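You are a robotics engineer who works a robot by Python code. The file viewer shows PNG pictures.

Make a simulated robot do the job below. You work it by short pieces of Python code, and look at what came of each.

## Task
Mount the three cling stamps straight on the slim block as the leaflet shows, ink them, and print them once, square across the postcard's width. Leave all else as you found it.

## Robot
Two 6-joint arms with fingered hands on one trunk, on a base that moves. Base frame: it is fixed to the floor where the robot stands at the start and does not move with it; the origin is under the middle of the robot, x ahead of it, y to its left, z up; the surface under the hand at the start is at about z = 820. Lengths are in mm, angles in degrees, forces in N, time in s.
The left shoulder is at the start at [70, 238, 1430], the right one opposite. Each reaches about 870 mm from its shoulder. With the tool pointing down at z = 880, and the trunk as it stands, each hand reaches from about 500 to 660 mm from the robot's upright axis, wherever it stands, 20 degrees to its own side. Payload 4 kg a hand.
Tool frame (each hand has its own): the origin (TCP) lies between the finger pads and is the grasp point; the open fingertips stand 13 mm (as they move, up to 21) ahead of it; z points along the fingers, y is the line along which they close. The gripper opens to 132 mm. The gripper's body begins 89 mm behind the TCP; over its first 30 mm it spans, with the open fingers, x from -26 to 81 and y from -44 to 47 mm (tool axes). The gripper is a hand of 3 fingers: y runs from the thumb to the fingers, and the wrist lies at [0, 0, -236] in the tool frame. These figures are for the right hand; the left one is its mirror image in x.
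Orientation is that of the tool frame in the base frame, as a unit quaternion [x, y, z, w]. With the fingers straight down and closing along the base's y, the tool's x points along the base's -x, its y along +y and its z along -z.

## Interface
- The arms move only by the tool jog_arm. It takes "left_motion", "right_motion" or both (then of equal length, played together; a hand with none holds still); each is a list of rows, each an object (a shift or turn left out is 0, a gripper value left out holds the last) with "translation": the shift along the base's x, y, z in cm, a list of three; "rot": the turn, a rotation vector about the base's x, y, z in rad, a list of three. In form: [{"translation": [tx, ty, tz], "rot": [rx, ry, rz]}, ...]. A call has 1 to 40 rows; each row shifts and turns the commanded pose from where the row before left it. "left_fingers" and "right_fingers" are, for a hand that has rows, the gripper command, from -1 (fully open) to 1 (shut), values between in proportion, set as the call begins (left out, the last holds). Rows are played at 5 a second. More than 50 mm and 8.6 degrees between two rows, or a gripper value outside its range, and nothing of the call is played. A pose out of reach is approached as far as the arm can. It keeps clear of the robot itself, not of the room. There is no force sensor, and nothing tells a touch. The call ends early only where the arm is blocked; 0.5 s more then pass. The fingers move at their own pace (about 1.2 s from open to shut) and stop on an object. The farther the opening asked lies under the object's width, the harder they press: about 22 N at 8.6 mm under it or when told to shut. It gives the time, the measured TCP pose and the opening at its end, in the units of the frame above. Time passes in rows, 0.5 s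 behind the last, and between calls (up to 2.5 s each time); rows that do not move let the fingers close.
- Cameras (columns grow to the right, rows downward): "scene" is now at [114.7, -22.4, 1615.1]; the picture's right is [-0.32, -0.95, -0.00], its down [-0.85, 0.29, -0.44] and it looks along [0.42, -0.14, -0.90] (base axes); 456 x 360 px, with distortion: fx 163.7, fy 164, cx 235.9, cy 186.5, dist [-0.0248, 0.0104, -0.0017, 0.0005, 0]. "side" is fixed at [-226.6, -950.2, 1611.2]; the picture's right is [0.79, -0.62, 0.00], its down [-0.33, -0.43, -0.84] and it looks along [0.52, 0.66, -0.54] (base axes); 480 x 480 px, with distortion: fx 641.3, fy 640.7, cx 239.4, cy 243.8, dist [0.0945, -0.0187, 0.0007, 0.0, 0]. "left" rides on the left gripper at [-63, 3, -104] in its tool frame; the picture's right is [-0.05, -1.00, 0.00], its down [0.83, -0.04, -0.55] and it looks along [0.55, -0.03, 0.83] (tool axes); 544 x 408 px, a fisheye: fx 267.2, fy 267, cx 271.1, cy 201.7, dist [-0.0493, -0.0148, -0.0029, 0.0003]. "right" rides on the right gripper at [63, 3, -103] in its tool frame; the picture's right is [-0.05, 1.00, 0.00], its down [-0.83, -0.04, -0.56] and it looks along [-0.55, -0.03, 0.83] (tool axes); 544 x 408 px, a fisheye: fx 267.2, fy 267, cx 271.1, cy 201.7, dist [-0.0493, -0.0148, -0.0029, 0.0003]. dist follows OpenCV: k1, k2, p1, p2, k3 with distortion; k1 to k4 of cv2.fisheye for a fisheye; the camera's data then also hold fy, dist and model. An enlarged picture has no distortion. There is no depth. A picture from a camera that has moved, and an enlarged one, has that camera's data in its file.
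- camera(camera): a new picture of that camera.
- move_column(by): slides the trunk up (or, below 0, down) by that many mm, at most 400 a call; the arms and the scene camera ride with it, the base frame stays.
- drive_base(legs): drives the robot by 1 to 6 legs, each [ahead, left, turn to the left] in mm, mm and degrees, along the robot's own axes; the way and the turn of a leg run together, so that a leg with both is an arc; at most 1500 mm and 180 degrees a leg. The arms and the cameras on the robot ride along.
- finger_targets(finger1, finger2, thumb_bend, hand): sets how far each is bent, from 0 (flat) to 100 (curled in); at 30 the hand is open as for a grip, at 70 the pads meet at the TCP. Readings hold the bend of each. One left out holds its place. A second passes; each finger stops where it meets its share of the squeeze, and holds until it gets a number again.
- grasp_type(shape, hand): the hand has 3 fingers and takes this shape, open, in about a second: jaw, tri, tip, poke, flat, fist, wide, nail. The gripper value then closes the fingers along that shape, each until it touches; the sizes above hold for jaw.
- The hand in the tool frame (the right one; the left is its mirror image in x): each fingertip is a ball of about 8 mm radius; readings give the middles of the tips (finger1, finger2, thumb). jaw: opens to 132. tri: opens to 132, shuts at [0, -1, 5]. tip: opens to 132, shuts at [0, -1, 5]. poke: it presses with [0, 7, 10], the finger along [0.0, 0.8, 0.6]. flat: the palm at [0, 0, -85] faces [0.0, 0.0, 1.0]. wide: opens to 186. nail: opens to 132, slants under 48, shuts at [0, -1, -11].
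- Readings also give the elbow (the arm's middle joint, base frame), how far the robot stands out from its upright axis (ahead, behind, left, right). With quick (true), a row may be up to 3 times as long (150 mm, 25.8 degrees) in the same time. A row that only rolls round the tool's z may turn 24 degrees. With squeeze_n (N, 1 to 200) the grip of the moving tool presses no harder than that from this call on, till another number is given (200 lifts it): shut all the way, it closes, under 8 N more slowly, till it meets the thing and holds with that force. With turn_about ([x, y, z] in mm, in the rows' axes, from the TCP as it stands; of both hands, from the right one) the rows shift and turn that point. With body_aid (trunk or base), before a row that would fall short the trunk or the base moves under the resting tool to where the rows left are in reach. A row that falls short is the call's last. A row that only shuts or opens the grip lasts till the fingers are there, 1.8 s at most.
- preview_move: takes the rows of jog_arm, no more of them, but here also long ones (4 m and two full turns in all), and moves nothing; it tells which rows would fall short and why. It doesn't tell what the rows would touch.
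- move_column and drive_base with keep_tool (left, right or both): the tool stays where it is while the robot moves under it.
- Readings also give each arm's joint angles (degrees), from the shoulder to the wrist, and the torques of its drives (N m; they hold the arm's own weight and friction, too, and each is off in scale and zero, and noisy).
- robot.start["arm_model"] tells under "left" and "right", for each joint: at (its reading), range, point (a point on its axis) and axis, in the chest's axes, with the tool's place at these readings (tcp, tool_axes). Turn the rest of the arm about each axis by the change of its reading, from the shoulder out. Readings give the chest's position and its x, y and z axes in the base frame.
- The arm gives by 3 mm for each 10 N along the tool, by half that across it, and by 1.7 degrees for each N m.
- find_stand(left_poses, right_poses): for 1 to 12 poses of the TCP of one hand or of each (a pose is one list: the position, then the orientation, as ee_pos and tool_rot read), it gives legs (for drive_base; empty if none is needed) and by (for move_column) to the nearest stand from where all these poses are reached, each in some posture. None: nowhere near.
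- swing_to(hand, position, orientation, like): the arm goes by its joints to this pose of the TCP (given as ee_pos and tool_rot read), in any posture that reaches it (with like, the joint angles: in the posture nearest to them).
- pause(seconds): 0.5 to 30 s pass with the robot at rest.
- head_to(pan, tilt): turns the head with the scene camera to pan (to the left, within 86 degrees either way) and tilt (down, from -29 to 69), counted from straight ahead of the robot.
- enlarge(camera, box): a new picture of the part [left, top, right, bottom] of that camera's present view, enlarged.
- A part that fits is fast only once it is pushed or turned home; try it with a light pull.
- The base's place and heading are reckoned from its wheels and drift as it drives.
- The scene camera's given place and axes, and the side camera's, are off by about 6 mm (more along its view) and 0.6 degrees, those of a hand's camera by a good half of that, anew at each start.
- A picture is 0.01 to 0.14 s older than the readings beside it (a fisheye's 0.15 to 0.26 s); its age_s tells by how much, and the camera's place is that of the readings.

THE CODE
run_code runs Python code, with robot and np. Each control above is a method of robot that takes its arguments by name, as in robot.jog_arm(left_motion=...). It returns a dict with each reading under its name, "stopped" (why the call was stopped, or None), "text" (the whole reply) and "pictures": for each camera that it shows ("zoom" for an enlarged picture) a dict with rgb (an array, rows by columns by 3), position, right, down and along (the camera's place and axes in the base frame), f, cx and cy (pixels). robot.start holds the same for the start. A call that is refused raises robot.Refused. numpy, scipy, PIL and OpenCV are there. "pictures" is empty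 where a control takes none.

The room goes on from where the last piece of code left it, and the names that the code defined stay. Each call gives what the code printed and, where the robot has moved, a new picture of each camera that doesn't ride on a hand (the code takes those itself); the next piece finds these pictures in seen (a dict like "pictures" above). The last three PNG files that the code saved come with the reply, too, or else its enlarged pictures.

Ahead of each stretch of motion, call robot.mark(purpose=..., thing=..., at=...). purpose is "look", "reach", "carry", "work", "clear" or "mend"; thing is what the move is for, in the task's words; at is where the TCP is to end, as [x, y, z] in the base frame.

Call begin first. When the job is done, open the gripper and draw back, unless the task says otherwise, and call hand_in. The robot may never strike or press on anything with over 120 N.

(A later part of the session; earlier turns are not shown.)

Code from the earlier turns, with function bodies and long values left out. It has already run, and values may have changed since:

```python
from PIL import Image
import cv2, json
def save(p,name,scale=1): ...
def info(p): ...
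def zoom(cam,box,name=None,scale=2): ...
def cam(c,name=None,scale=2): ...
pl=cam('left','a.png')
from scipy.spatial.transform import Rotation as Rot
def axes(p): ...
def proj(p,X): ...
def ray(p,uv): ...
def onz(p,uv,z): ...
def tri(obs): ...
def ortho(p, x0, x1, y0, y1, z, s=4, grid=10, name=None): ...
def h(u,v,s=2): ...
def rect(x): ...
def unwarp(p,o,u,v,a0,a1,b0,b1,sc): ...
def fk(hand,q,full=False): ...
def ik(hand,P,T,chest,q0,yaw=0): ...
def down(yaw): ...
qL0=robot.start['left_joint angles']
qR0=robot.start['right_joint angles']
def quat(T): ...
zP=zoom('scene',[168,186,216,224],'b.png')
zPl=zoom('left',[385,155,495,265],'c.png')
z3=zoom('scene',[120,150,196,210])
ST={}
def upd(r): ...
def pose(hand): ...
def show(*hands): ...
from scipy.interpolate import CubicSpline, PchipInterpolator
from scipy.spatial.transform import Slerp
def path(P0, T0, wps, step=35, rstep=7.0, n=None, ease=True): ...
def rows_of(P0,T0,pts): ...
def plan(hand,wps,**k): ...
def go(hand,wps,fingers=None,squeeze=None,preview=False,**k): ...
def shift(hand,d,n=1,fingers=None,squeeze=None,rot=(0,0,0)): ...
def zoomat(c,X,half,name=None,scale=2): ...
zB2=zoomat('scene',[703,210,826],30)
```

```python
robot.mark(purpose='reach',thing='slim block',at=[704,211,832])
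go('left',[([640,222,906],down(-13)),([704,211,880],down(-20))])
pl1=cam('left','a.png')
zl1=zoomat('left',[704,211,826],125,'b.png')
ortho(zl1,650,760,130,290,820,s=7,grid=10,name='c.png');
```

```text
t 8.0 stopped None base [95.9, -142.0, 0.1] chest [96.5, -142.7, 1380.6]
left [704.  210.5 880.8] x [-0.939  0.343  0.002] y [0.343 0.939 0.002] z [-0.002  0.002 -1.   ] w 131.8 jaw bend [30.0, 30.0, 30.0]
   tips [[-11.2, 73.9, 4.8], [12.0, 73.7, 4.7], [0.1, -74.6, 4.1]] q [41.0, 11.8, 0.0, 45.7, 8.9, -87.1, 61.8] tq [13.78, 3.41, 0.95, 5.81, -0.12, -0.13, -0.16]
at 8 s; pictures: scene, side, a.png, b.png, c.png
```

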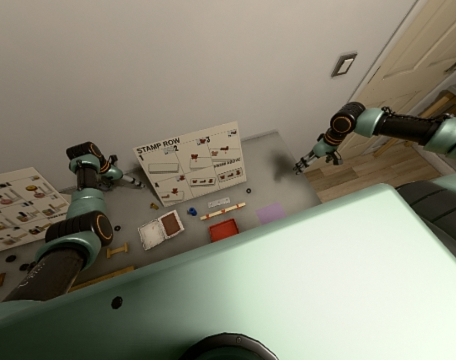

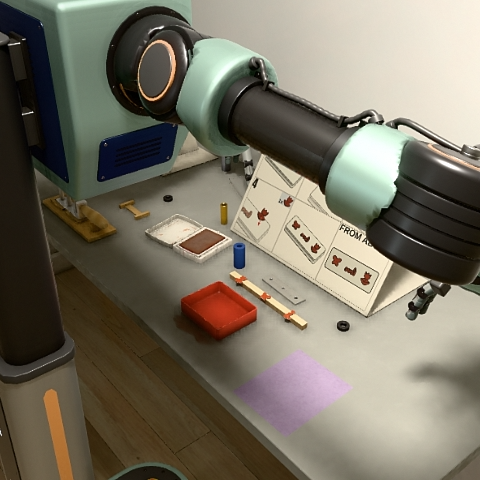

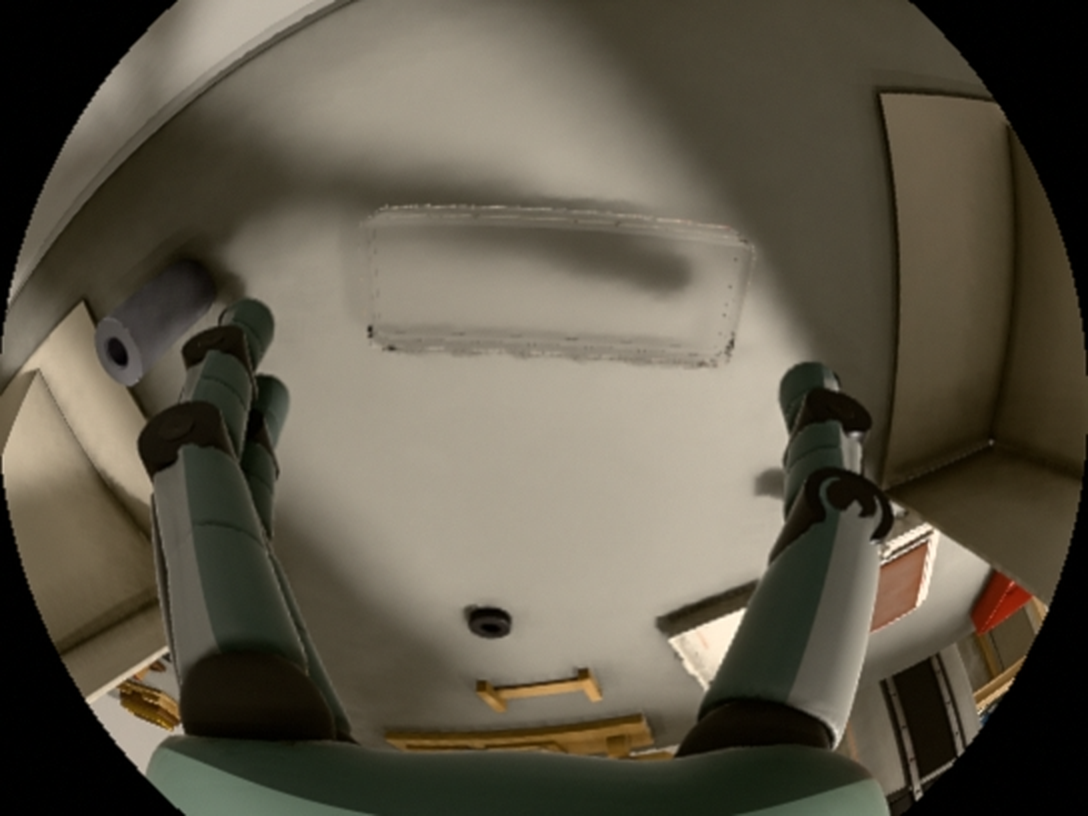

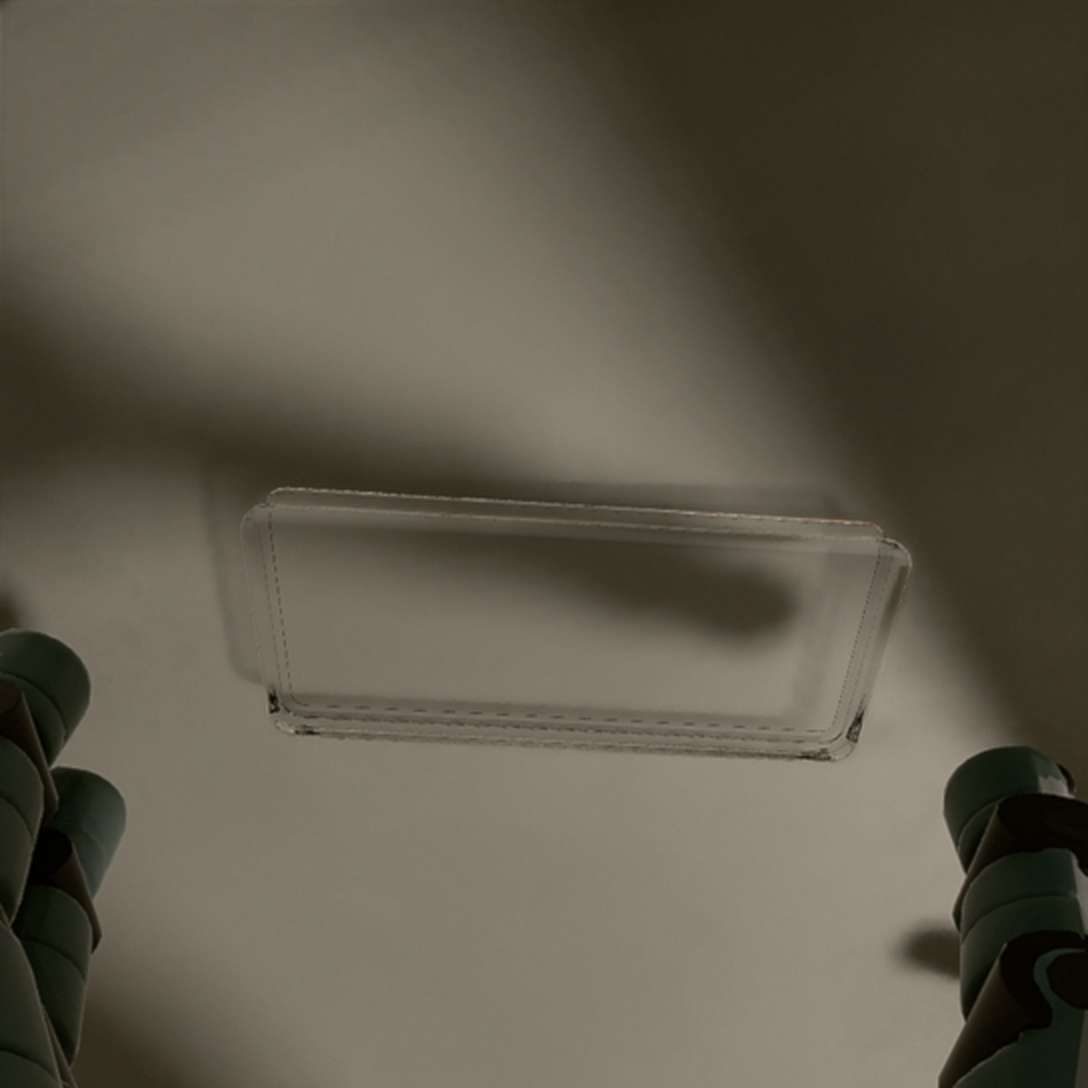

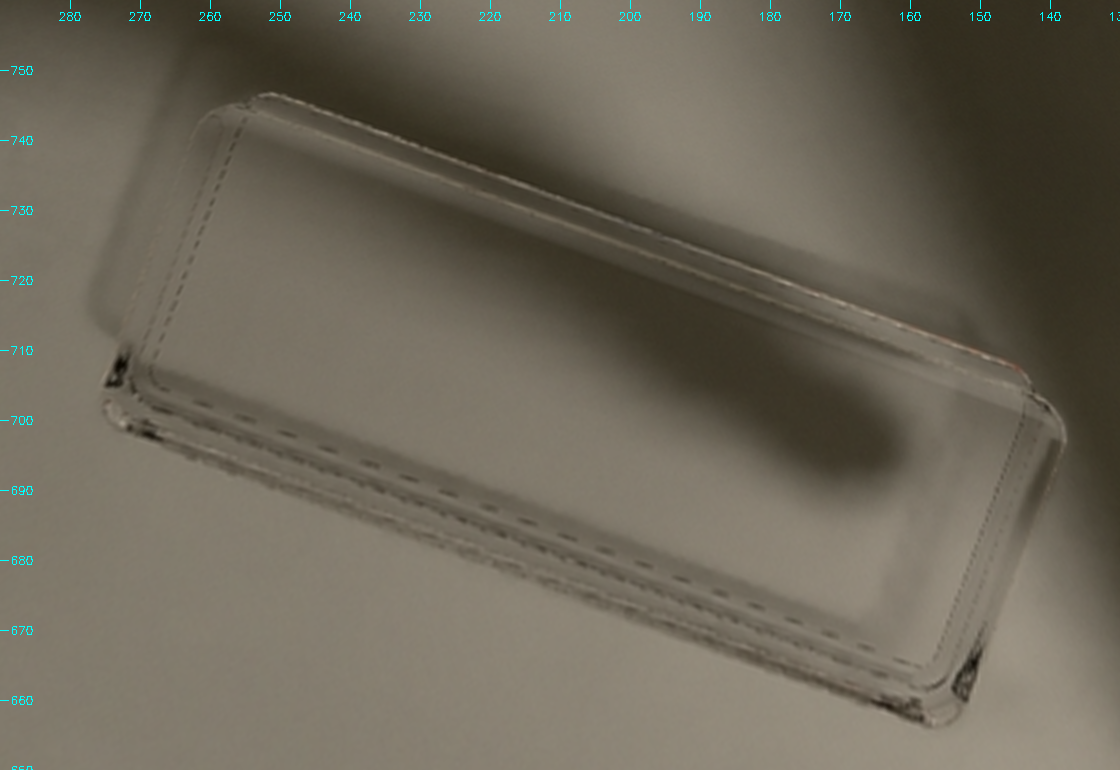

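```python
def tips(hand):
    P,T=pose(hand); return P+np.array(ST[hand+'_fingertips'])@T.T
def ballpts(p,C,r=8):
    d=C-np.array(p['position']); L=np.linalg.norm(d); d/=L
    a=np.cross(d,[0.3,0.2,1]); a/=np.linalg.norm(a); b=np.cross(d,a); t=np.linspace(0,2*np.pi,48)
    return proj(p,C-d*r*r/L+r*np.sqrt(1-r*r/L/L)*(np.outer(np.cos(t),a)+np.outer(np.sin(t),b)))
def big(p,s=2,gamma=1.0):
    im=np.asarray(p['rgb']).astype(np.uint8); im=cv2.resize(im,None,fx=s,fy=s,interpolation=cv2.INTER_CUBIC)
    if gamma!=1: im=(255*(im/255.)**gamma).astype(np.uint8)
    return np.ascontiguousarray(im)
def dots(im,uv,s=2,col=(0,255,0),r=1):
    for u,v in uv:
        if np.isfinite(u) and abs(u)<1e4 and abs(v)<1e4: cv2.circle(im,(int(round((u+.5)*s-.5)),int(round((v+.5)*s-.5))),r,col,-1)
tp=tips('left')
zt1=zoomat('left',(tp[0]+tp[1])/2,46); zt2=zoomat('left',tp[2],46)
ims=[]
for z_ in (zt1,zt2):
    im=big(z_,1.5,0.6)
    for C in tp: dots(im,ballpts(z_,C),1.5)
    ims.append(im)
Image.fromarray(np.hstack(ims)).save('a.png')
def plane(p,C,yaw,z,ha,hb,s=8,grid=10,name=None,gamma=1.0,stretch=False):
    # up = ahead turned by yaw, right = -y turned by yaw; labels: a (right) and b (up) from C
    R=Rot.from_euler('z',yaw,degrees=True).as_matrix()
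    im=unwarp(p,np.array([C[0],C[1],z]),-R[:,1],R[:,0],-ha,ha,-hb,hb,s)
    if gamma!=1: im=(255*(im/255.)**gamma).astype(np.uint8)
    if stretch:
        g=im.astype(np.float32); bl=cv2.GaussianBlur(g,(0,0),2.5*s); im=np.clip(128+(g-bl)*4,0,255).astype(np.uint8)
    im=np.ascontiguousarray(im)
    if grid:
        for b in np.arange(-(hb//grid)*grid,hb,grid):
            r=int((hb-b)*s); cv2.line(im,(0,r),(10,r),(0,255,255),1); cv2.putText(im,str(int(b)),(12,r+4),0,0.4,(0,255,255),1)
        for a in np.arange(-(ha//grid)*grid,ha,grid):
            c=int((ha+a)*s); cv2.line(im,(c,0),(c,10),(0,255,255),1); cv2.putText(im,str(int(a)),(c-8,22),0,0.4,(0,255,255),1)
    if name: Image.fromarray(im).save(name)
    return im
P,T=pose('left')
plane(zl1,P,-20,820,80,40,name='b.png',stretch=True);
info(zl1)
```

```text
{'position': [764.1, 192.0, 983.5], 'right': [-0.292, -0.956, -0.0], 'down': [-0.796, 0.243, 0.554], 'along': [-0.53, 0.162, -0.832], 'f': 410.0, 'cx': 275.0, 'cy': 409.0, 'age_s': 0.218, 'rgb': (544, 544, 3)}
at 8 s; pictures: a.png, b.png
```

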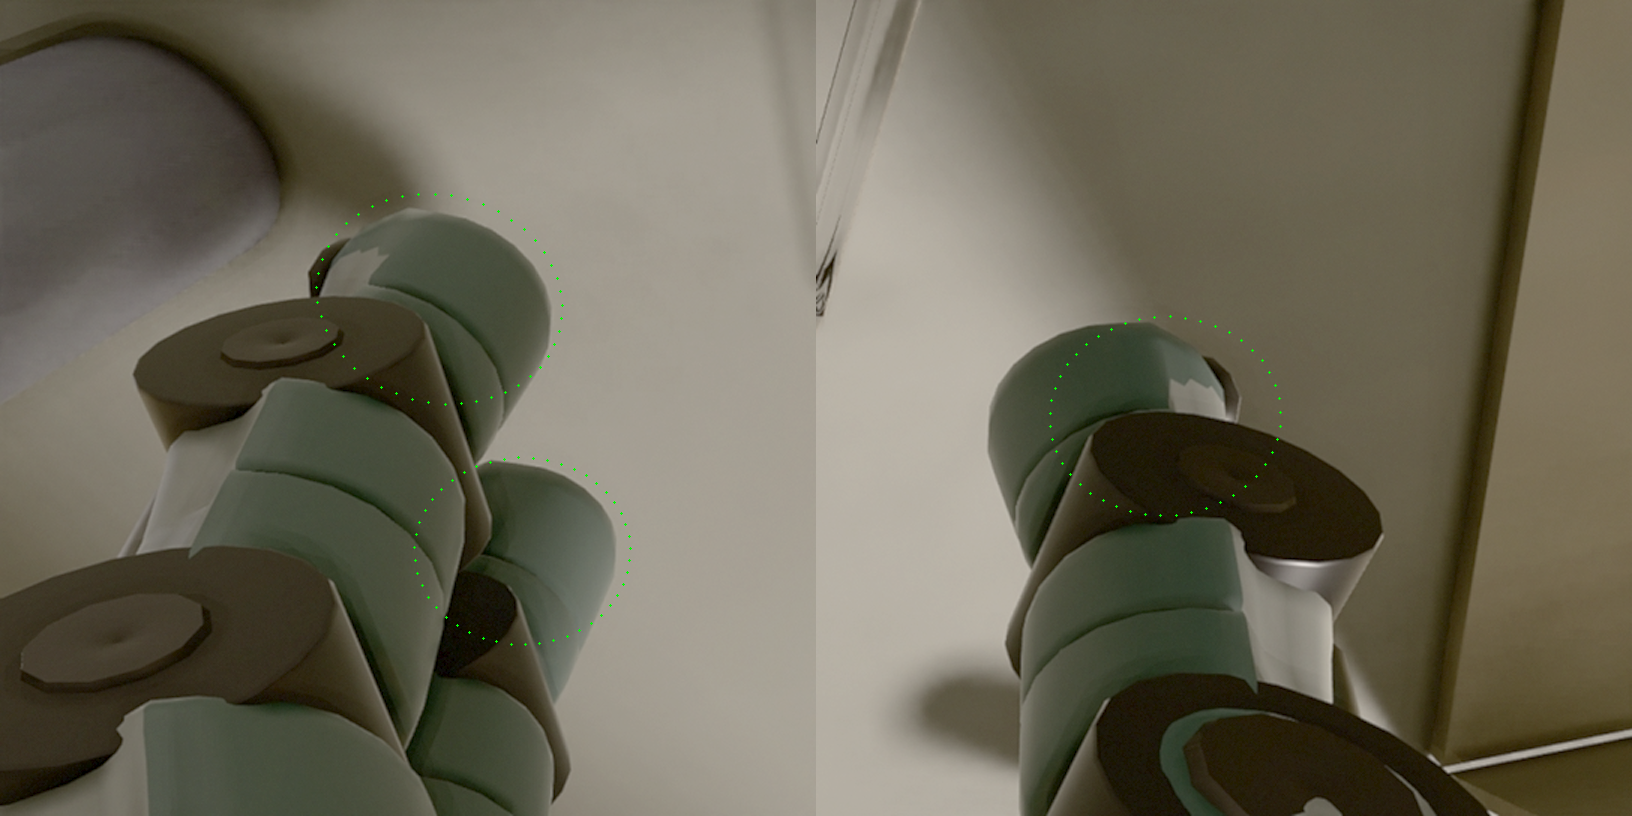

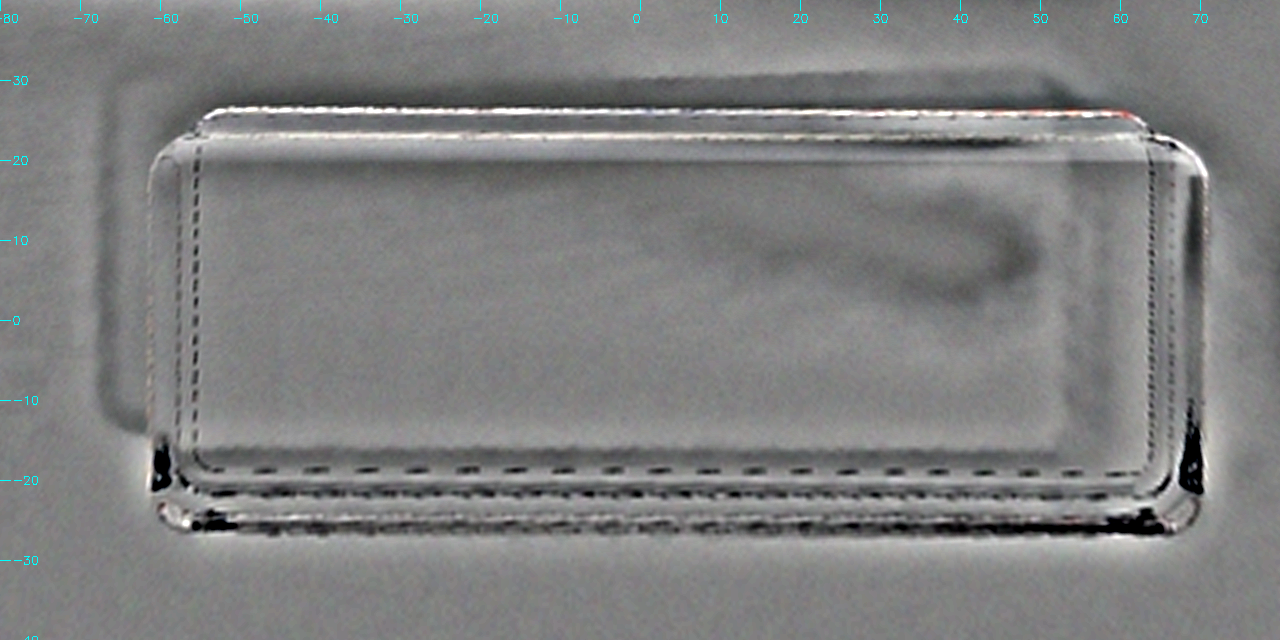

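```python
R20=Rot.from_euler('z',-20,degrees=True).as_matrix()
P,T=pose('left')
B0=P+R20@np.array([4.0,-6.0,0]); B0[2]=851; print(B0)
go('left',[(B0+[0,0,10],down(-20.3)),(B0,None)],step=14)
zl2=zoomat('left',[B0[0],B0[1],830],165,'a.png')
P,T=pose('left')
plane(zl2,P,-20.3,835,85,40,s=7,name='b.png',gamma=.6);
plane(zl2,P,-20.3,820,85,40,s=7,name='c.png',stretch=True);
```

```text
[705.70664962 203.4937637  851.        ]
t 9.9 stopped None base [95.9, -142.0, 0.1] chest [96.5, -142.7, 1380.6]
left [705.2 204.2 849.3] x [-0.939  0.343  0.002] y [ 0.343  0.939 -0.   ] z [-0.002  0.    -1.   ] w 131.8 jaw bend [30.0, 30.0, 30.0]
   tips [[-11.2, 73.9, 4.8], [12.0, 73.7, 4.7], [0.1, -74.6, 4.1]] q [43.2, 10.5, 0.0, 36.4, 7.8, -80.0, 61.5] tq [14.57, 2.79, 1.24, 5.21, -0.18, -0.11, -0.09]
at 10 s; pictures: scene, side, a.png, b.png, c.png
```

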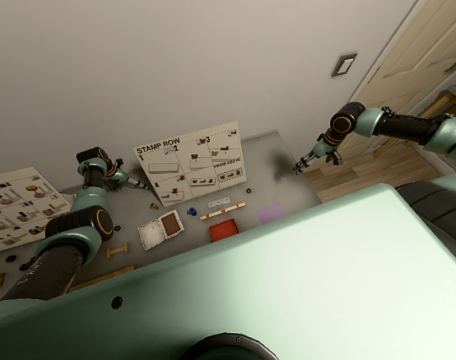

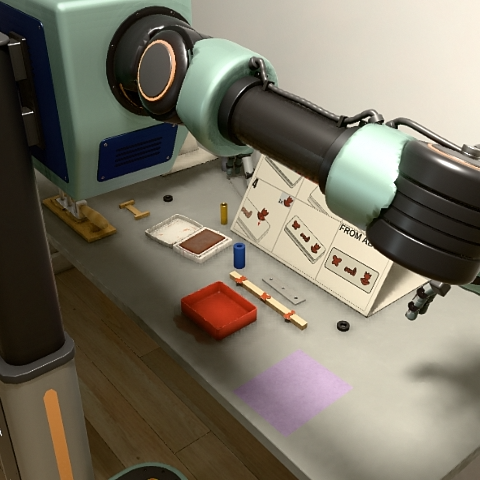

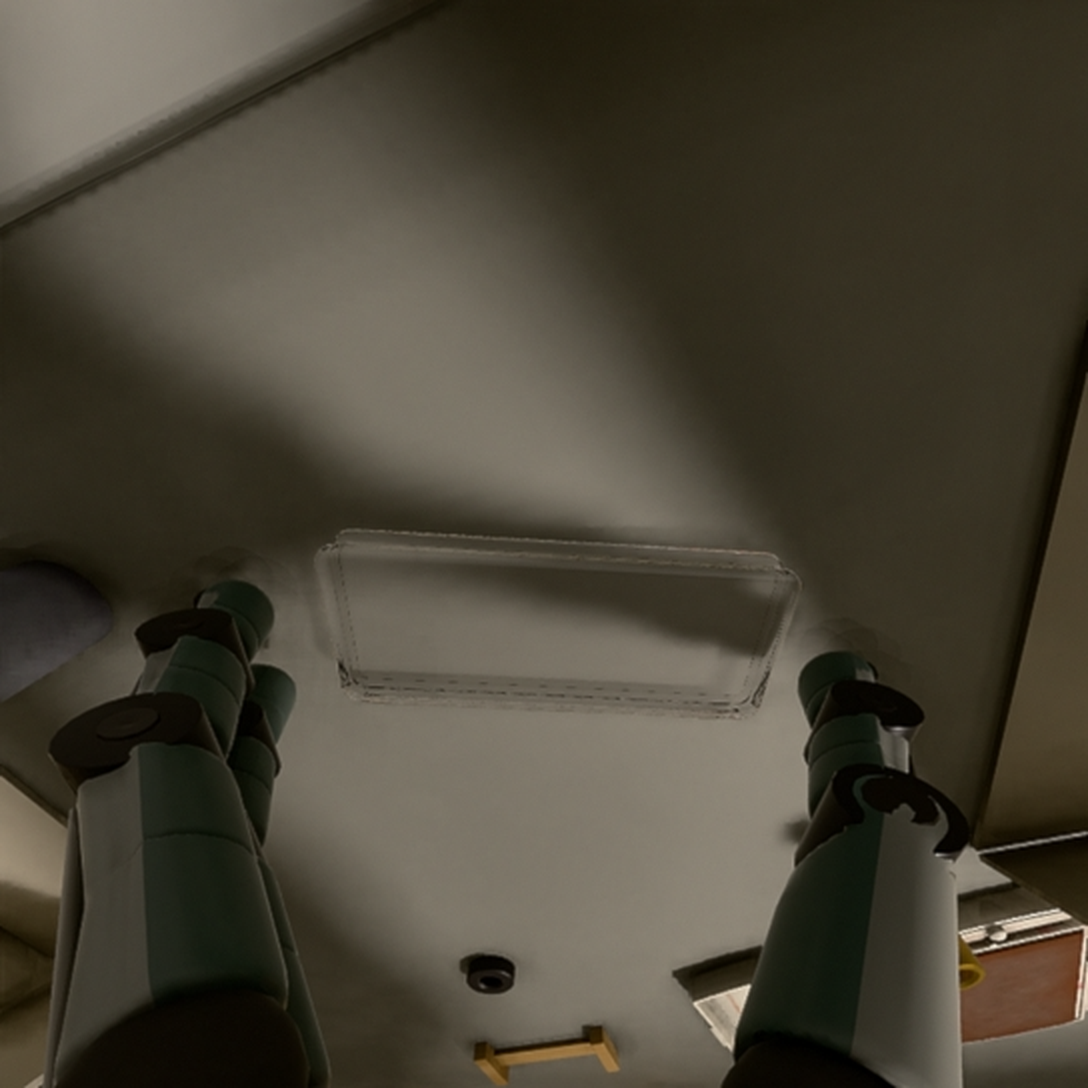

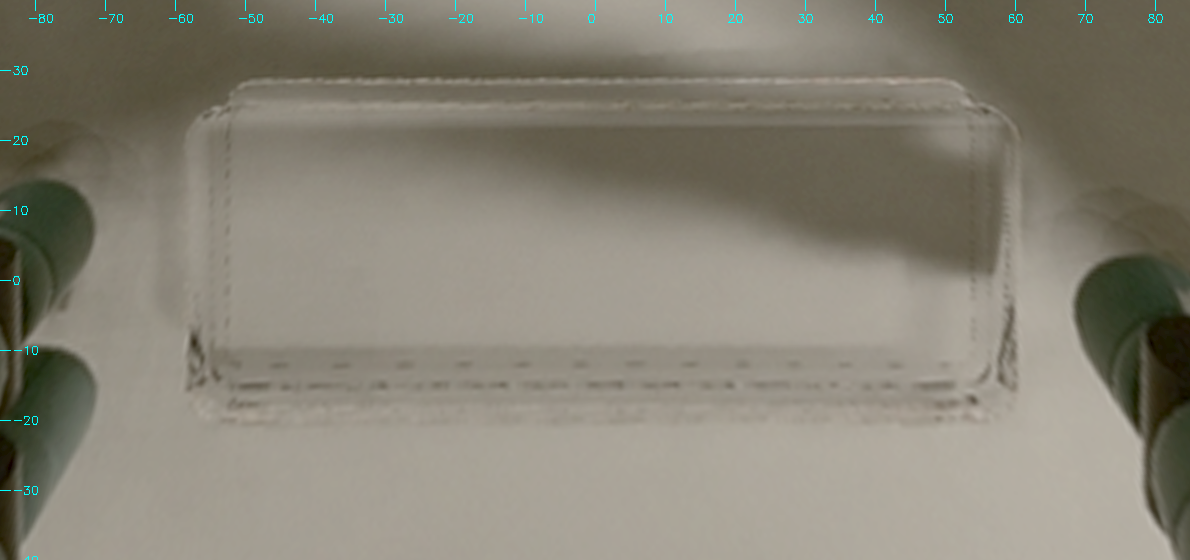

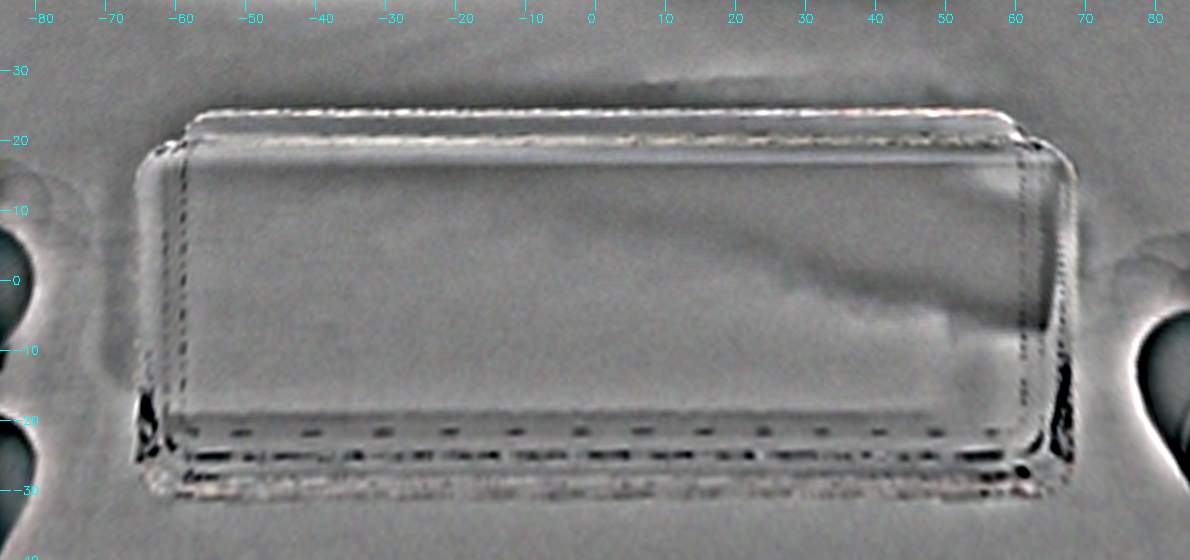

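```python
P,T=pose('left')
B1=P+R20@np.array([1.0,-2.5,0]); B1[2]=838
go('left',[(B1+[0,0,7],down(-20.3)),(B1,None)],step=6)
robot.mark(purpose='reach',thing='slim block',at=B1.tolist())
shift('left',[0,0,0],1,fingers=-0.6,squeeze=16)
BLOCK_HOME=pose('left')
zl3=zoomat('left',[B0[0],B0[1],830],165,'a.png')
P,T=pose('left')
plane(zl3,P,-20.3,830,85,40,s=7,name='b.png',gamma=.6);
```

```text
t 10.9 stopped None base [95.9, -142.0, 0.1] chest [96.7, -142.7, 1380.6]
left [705.9 200.7 838.1] x [-0.937  0.348  0.   ] y [0.348 0.937 0.   ] z [ 0.  0. -1.] w 131.8 jaw bend [30.0, 30.0, 30.0]
   tips [[-11.2, 73.9, 4.8], [12.0, 73.7, 4.7], [0.1, -74.6, 4.1]] q [44.6, 10.0, 0.0, 32.0, 7.3, -77.0, 60.8] tq [14.46, 2.75, 1.13, 5.58, -0.2, -0.09, -0.09]
t 12.0 stopped None base [95.9, -142.0, 0.1] chest [96.6, -142.6, 1380.6]
left [705.9 201.1 838.4] x [-0.938  0.347  0.002] y [ 0.347  0.938 -0.   ] z [-0.002  0.    -1.   ] w 119.0 jaw bend [35.0, 35.0, 34.0]
   tips [[-11.8, 65.7, 5.9], [12.6, 65.6, 6.5], [-0.4, -65.9, 5.5]] q [44.6, 10.1, 0.0, 31.9, 7.4, -77.1, 60.8] tq [14.47, 2.82, 1.11, 4.31, -0.13, -0.06, -0.17]
at 12 s; pictures: scene, side, a.png, b.png
```

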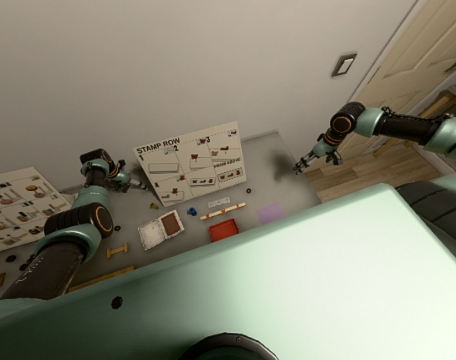

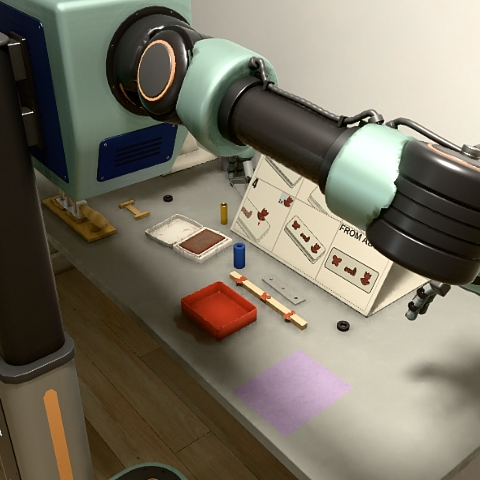

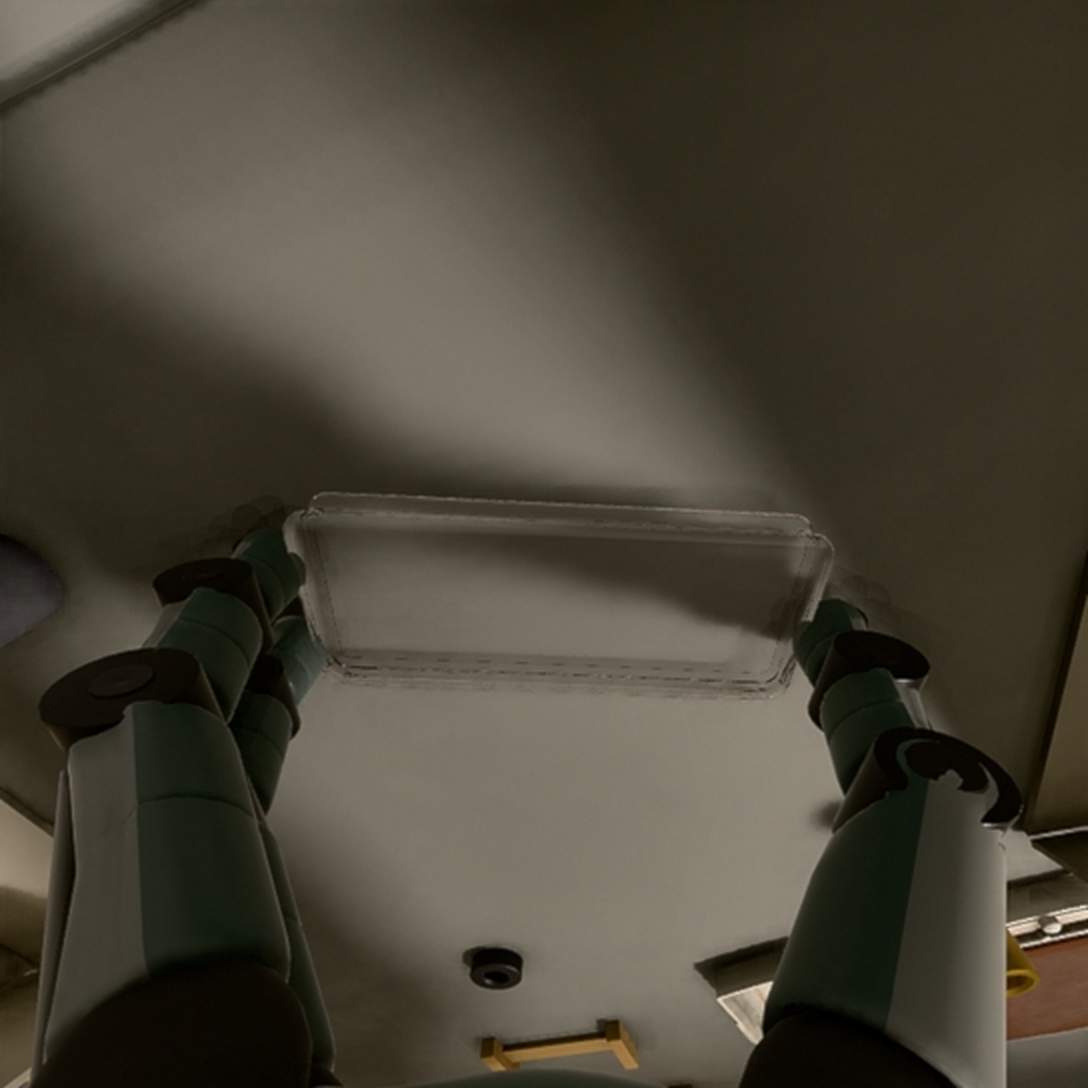

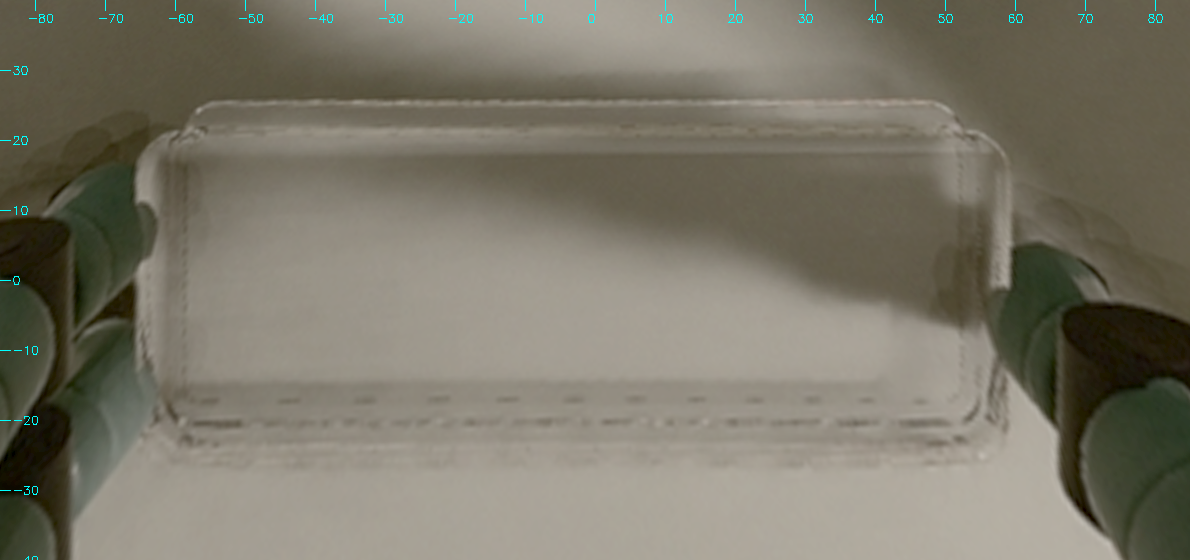

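```python
for yw in (0,-20,-30,-90,60,70,90):
    print(yw,[ (np.round(q).tolist(),round(e,1),round(m)) for q,e,m in [ik('right',P_,down(yw),[0,230,1380],qR0) for P_ in ([330,60,850],[470,60,870],[330,-390,850])]])
robot.mark(purpose='carry',thing='slim block',at=[330,60,838])
P,T=pose('left')
go('left',[(P+[0,0,12],None),(P+[-8,0,50],None),([670,203,915],down(-20.3))],step=22)
zl4=zoomat('left',pose('left')[0]+[0,0,-8],165,'a.png')
P,T=pose('left')
plane(zl4,P,-20.3,P[2]-8.4,85,40,s=7,name='b.png',gamma=.6);
```

```text
0 [([-16.0, -17.0, 0.0, 113.0, -17.0, -97.0, -97.0], 0.0, 6), ([11.0, -11.0, 0.0, 90.0, -11.0, -101.0, -90.0], 0.0, 12), ([-12.0, 59.0, 0.0, 72.0, 64.0, -69.0, -107.0], 0.0, 46)]
-20 [([-16.0, -17.0, 0.0, 113.0, -17.0, -97.0, -77.0], 0.0, 6), ([11.0, -11.0, 0.0, 90.0, -11.0, -101.0, -70.0], 0.0, 12), ([-12.0, 59.0, 0.0, 72.0, 64.0, -69.0, -87.0], 0.0, 46)]
-30 [([-16.0, -17.0, 0.0, 113.0, -17.0, -97.0, -67.0], 0.0, 6), ([11.0, -11.0, 0.0, 90.0, -11.0, -101.0, -60.0], 0.0, 12), ([-12.0, 59.0, 0.0, 72.0, 64.0, -69.0, -77.0], 0.0, 46)]
-90 [([-16.0, -17.0, 0.0, 113.0, -17.0, -97.0, -7.0], 0.0, 6), ([11.0, -11.0, 0.0, 90.0, -11.0, -101.0, 0.0], 0.0, 12), ([-12.0, 59.0, 0.0, 72.0, 64.0, -69.0, -17.0], 0.0, 46)]
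60 [([-16.0, -17.0, 0.0, 113.0, -17.0, -97.0, -157.0], 0.0, 6), ([11.0, -11.0, 0.0, 90.0, -11.0, -101.0, -150.0], 0.0, 12), ([-13.0, 59.0, 0.0, 72.0, 64.0, -69.0, -167.0], 0.0, 5)]
70 [([-16.0, -17.0, 0.0, 113.0, -17.0, -97.0, -167.0], 0.0, 5), ([11.0, -11.0, 0.0, 90.0, -11.0, -101.0, -160.0], 0.0, 12), ([-15.0, 60.0, 0.0, 75.0, 63.0, -67.0, -172.0], 8.7, 0)]
90 [([-13.0, -8.0, 0.0, 112.0, -2.0, -101.0, -172.0], 42.4, 0), ([12.0, -10.0, 0.0, 88.0, -9.0, -101.0, -172.0], 26.8, 0), ([-66.0, 106.0, 0.0, 87.0, 97.0, -21.0, -172.0], 38.1, 0)]
t 14.4 stopped None base [95.9, -142.0, 0.1] chest [96.5, -142.5, 1380.6]
left [667.2 203.5 914.4] x [-0.937  0.35   0.002] y [ 0.35   0.937 -0.   ] z [-0.002  0.    -1.   ] w 114.0 jaw bend [39.0, 34.0, 36.0]
   tips [[-12.4, 57.5, 8.0], [11.7, 67.1, 4.8], [-0.4, -64.3, 6.3]] q [31.5, 13.4, 0.0, 67.5, 11.5, -99.5, 64.4] tq [12.9, 4.42, 1.0, 5.85, -0.09, 0.05, -0.04]
at 14 s; pictures: scene, side, a.png, b.png
```

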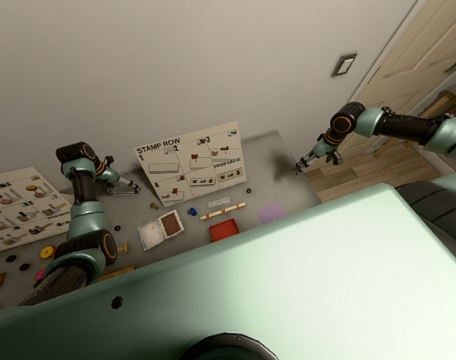

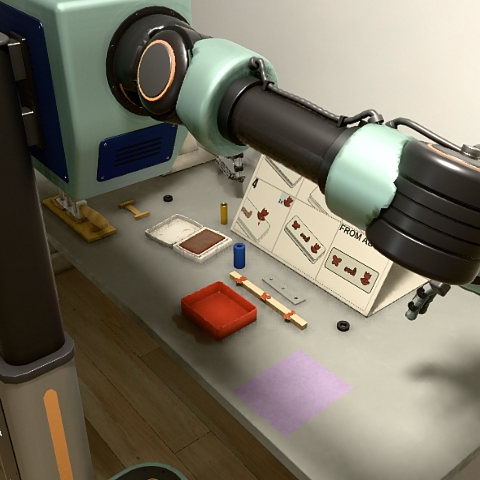

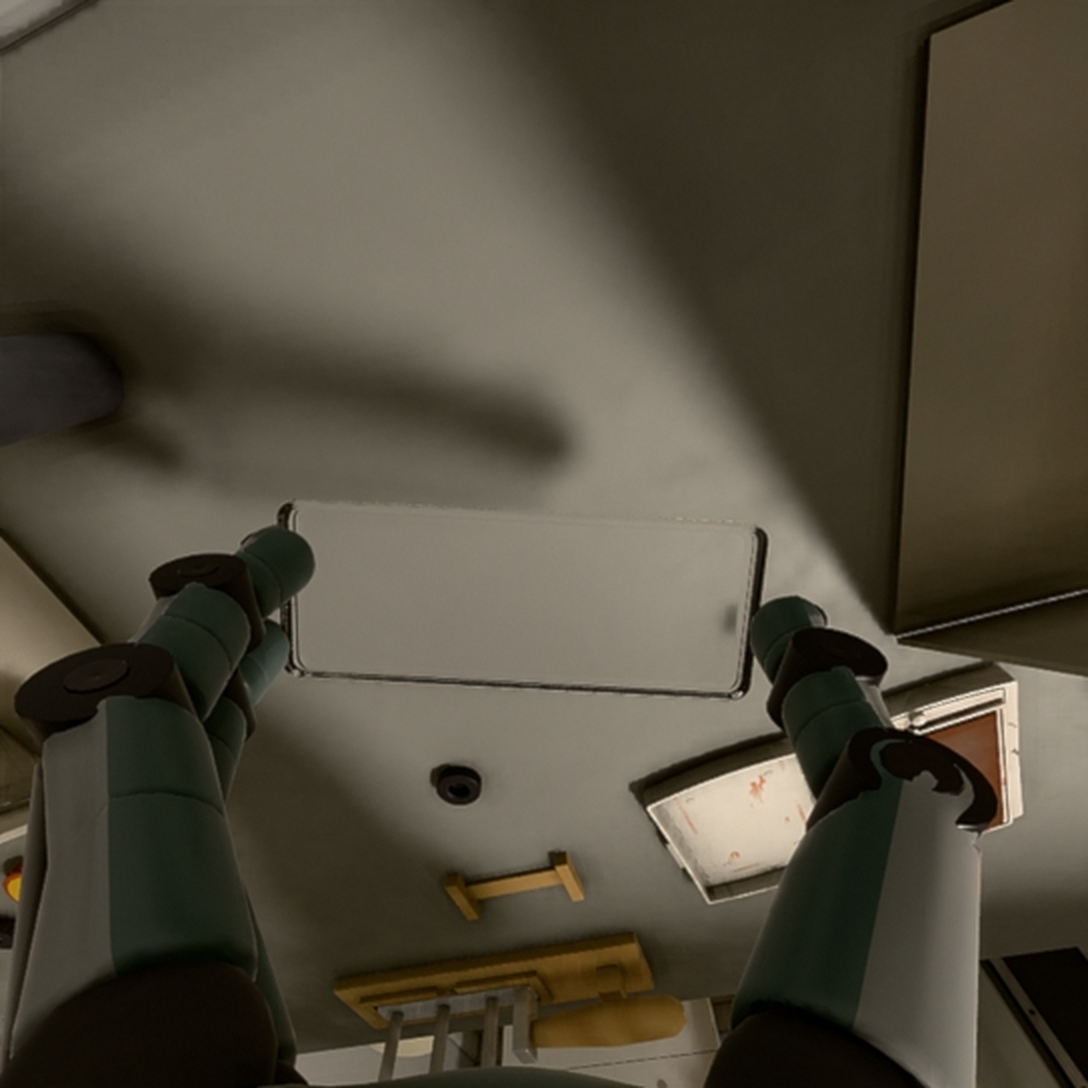

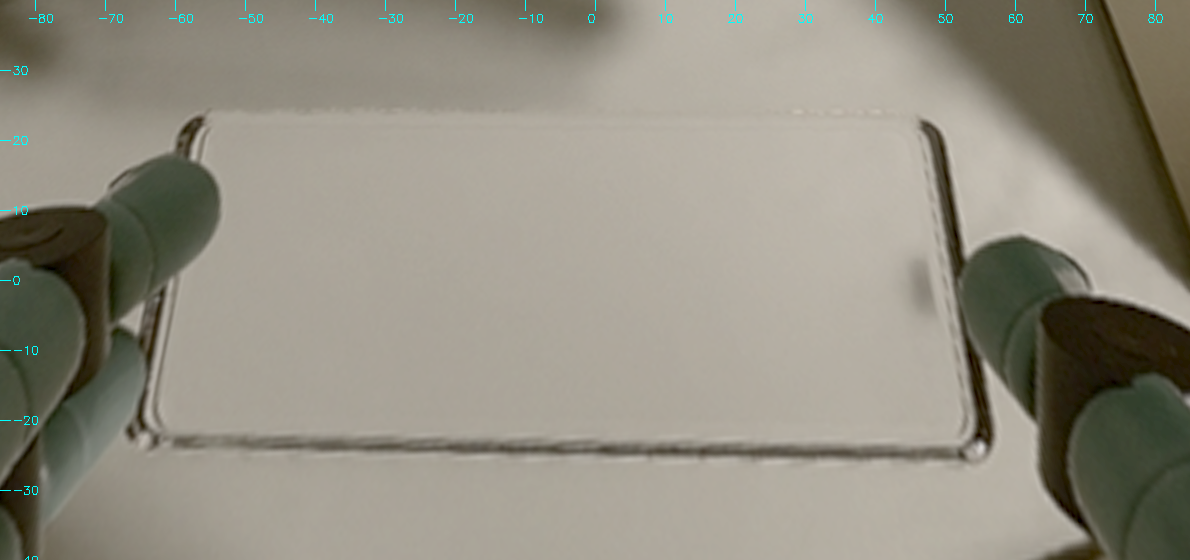

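```python
P,T=pose('left')
robot.mark(purpose='mend',thing='slim block',at=[P[0],P[1],848])
go('left',[([P[0],P[1],868],None),([P[0],P[1],853],None)],step=14)
zl5=zoomat('left',pose('left')[0]+[0,0,-8],165,'a.png')
zd5=zoomat('side',[P[0],P[1],835],40,'b.png')
zs5=zoomat('scene',[P[0],P[1],835],30,'c.png')
```

```text
t 16.0 stopped None base [95.9, -142.0, 0.1] chest [96.2, -142.7, 1380.6]
left [668.8 203.8 855. ] x [-0.937  0.348 -0.004] y [0.348 0.937 0.001] z [ 0.004 -0.001 -1.   ] w 112.3 jaw bend [40.0, 34.0, 37.0]
   tips [[-11.8, 57.1, 8.3], [11.7, 67.1, 4.8], [-0.1, -64.0, 5.3]] q [31.8, 12.1, 0.0, 56.5, 10.4, -88.4, 62.9] tq [12.27, 2.29, 1.18, 5.62, -0.14, 0.03, -0.05]
at 16 s; pictures: scene, side, a.png, b.png, c.png
```

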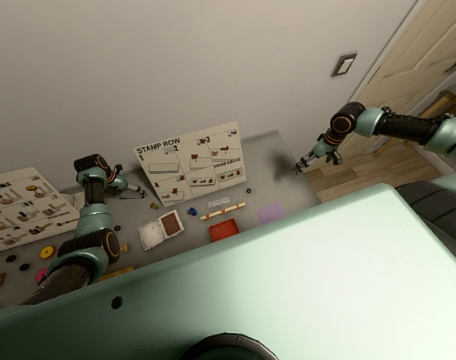

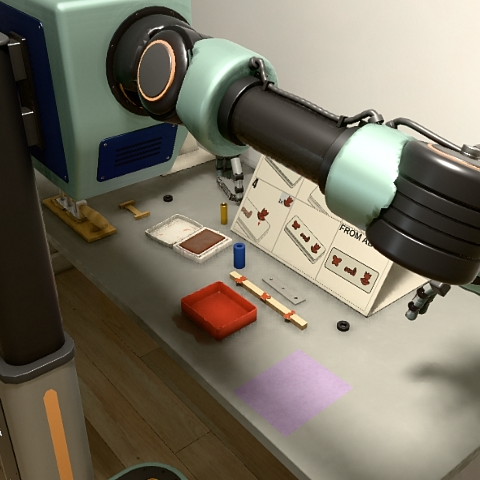

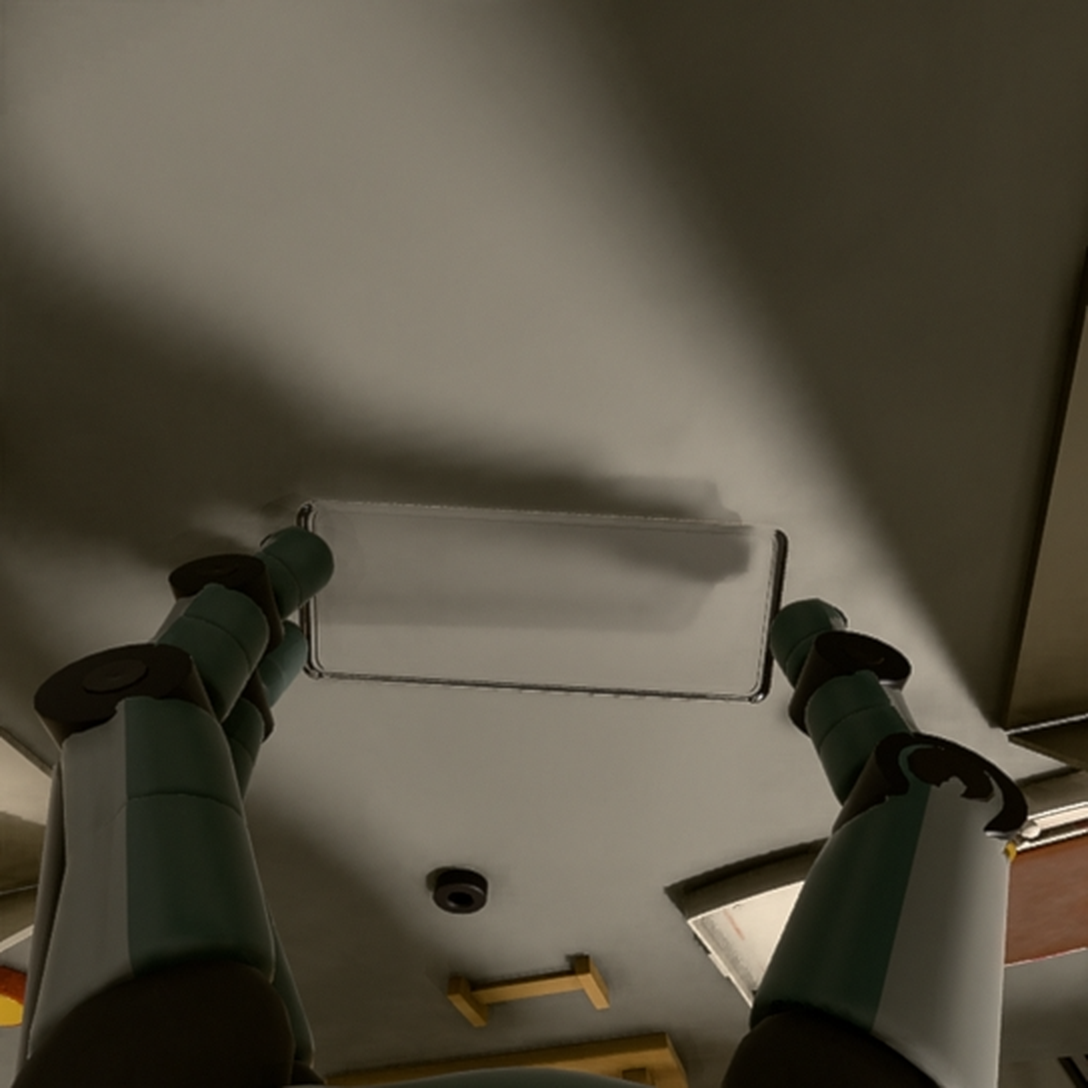

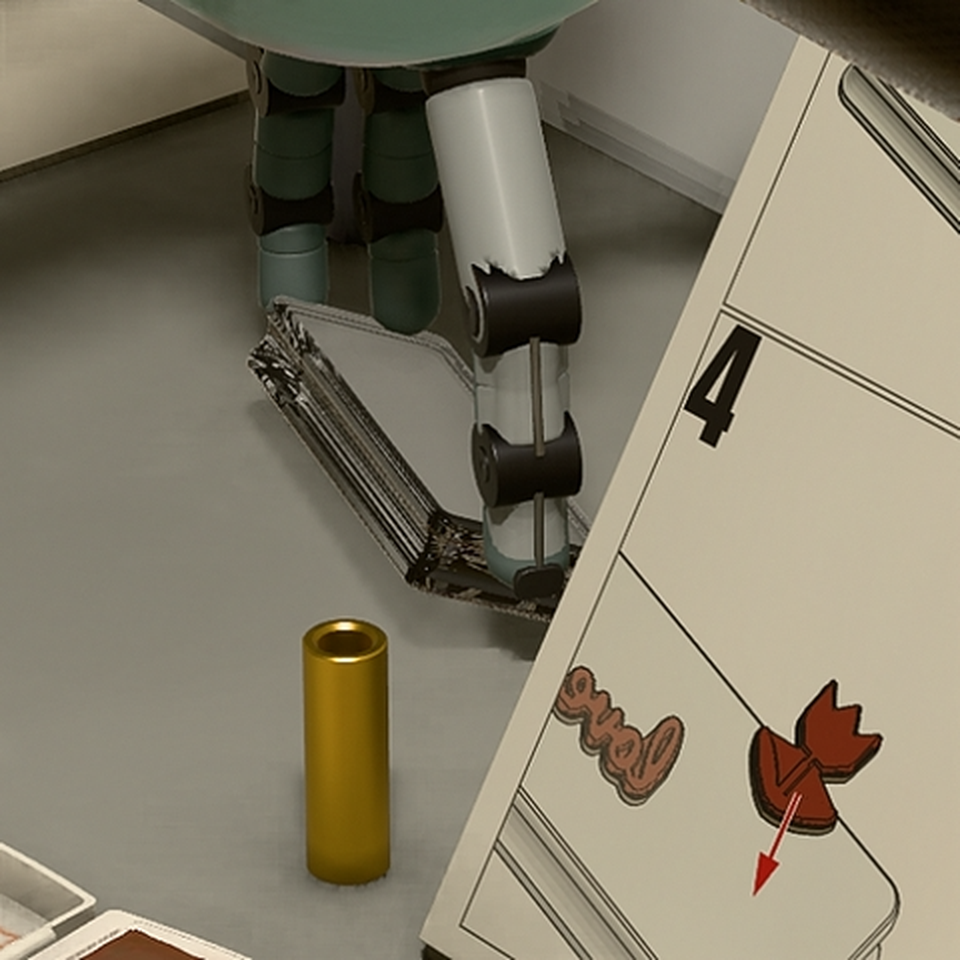

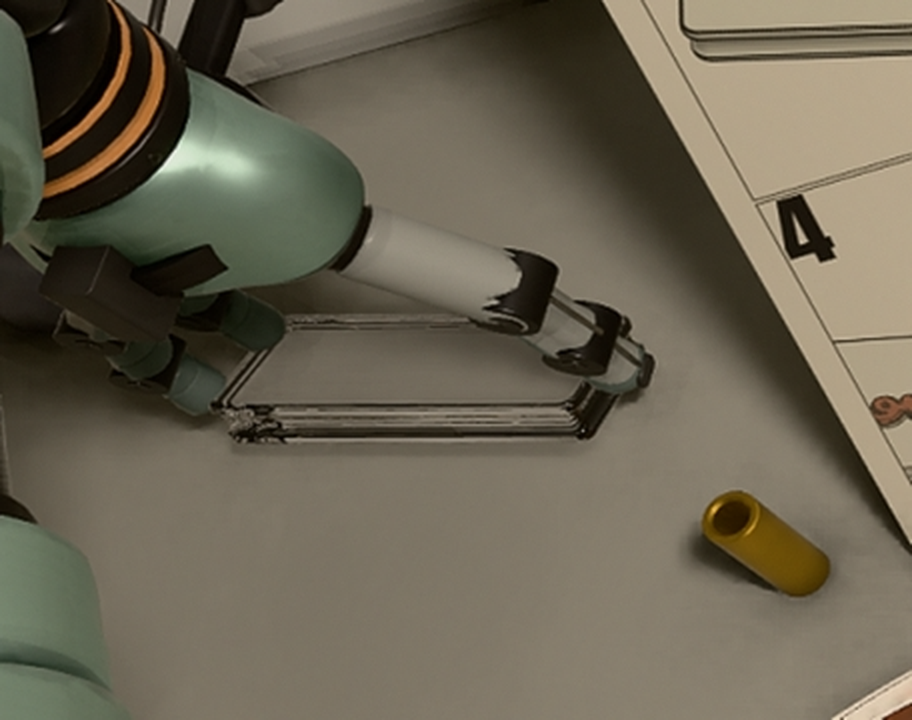

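```python
shift('left',[0,0,-8],3)
shift('left',[0,0,0],2,fingers=-1)
P,T=pose('left')
zl6=zoomat('left',P+[0,0,-18],165,'a.png')
plane(zl6,P,-20.3,820,85,40,s=7,name='b.png',stretch=True);
zd6=zoomat('side',[P[0],P[1],835],40,'c.png')
```

```text
t 17.0 stopped None base [95.8, -142.1, 0.1] chest [93.0, -143.1, 1378.0]
left [671.6 203.5 852.3] x [-0.939  0.345 -0.013] y [0.344 0.939 0.021] z [ 0.019  0.015 -1.   ] w 112.1 jaw bend [40.0, 34.0, 37.0]
   tips [[-12.7, 57.7, 6.3], [11.7, 67.1, 4.8], [-0.7, -65.0, 5.2]] q [31.8, 11.6, 0.0, 55.7, 9.1, -86.8, 63.3] tq [9.01, 1.42, 1.23, 2.99, 0.17, 0.34, -0.19]
t 18.7 stopped None base [95.9, -142.0, 0.1] chest [96.1, -142.1, 1379.7]
left [670.6 202.8 847.6] x [-0.937  0.35  -0.008] y [0.35  0.937 0.012] z [ 0.012  0.008 -1.   ] w 132.2 jaw bend [27.0, 29.0, 29.0]
   tips [[-12.3, 78.3, 3.9], [11.7, 75.4, 5.7], [0.7, -74.6, 4.2]] q [31.9, 11.6, 0.0, 54.9, 9.5, -86.6, 62.8] tq [10.97, 3.66, 1.06, 3.95, -0.09, -0.23, -0.13]
at 19 s; pictures: scene, side, a.png, b.png, c.png
```

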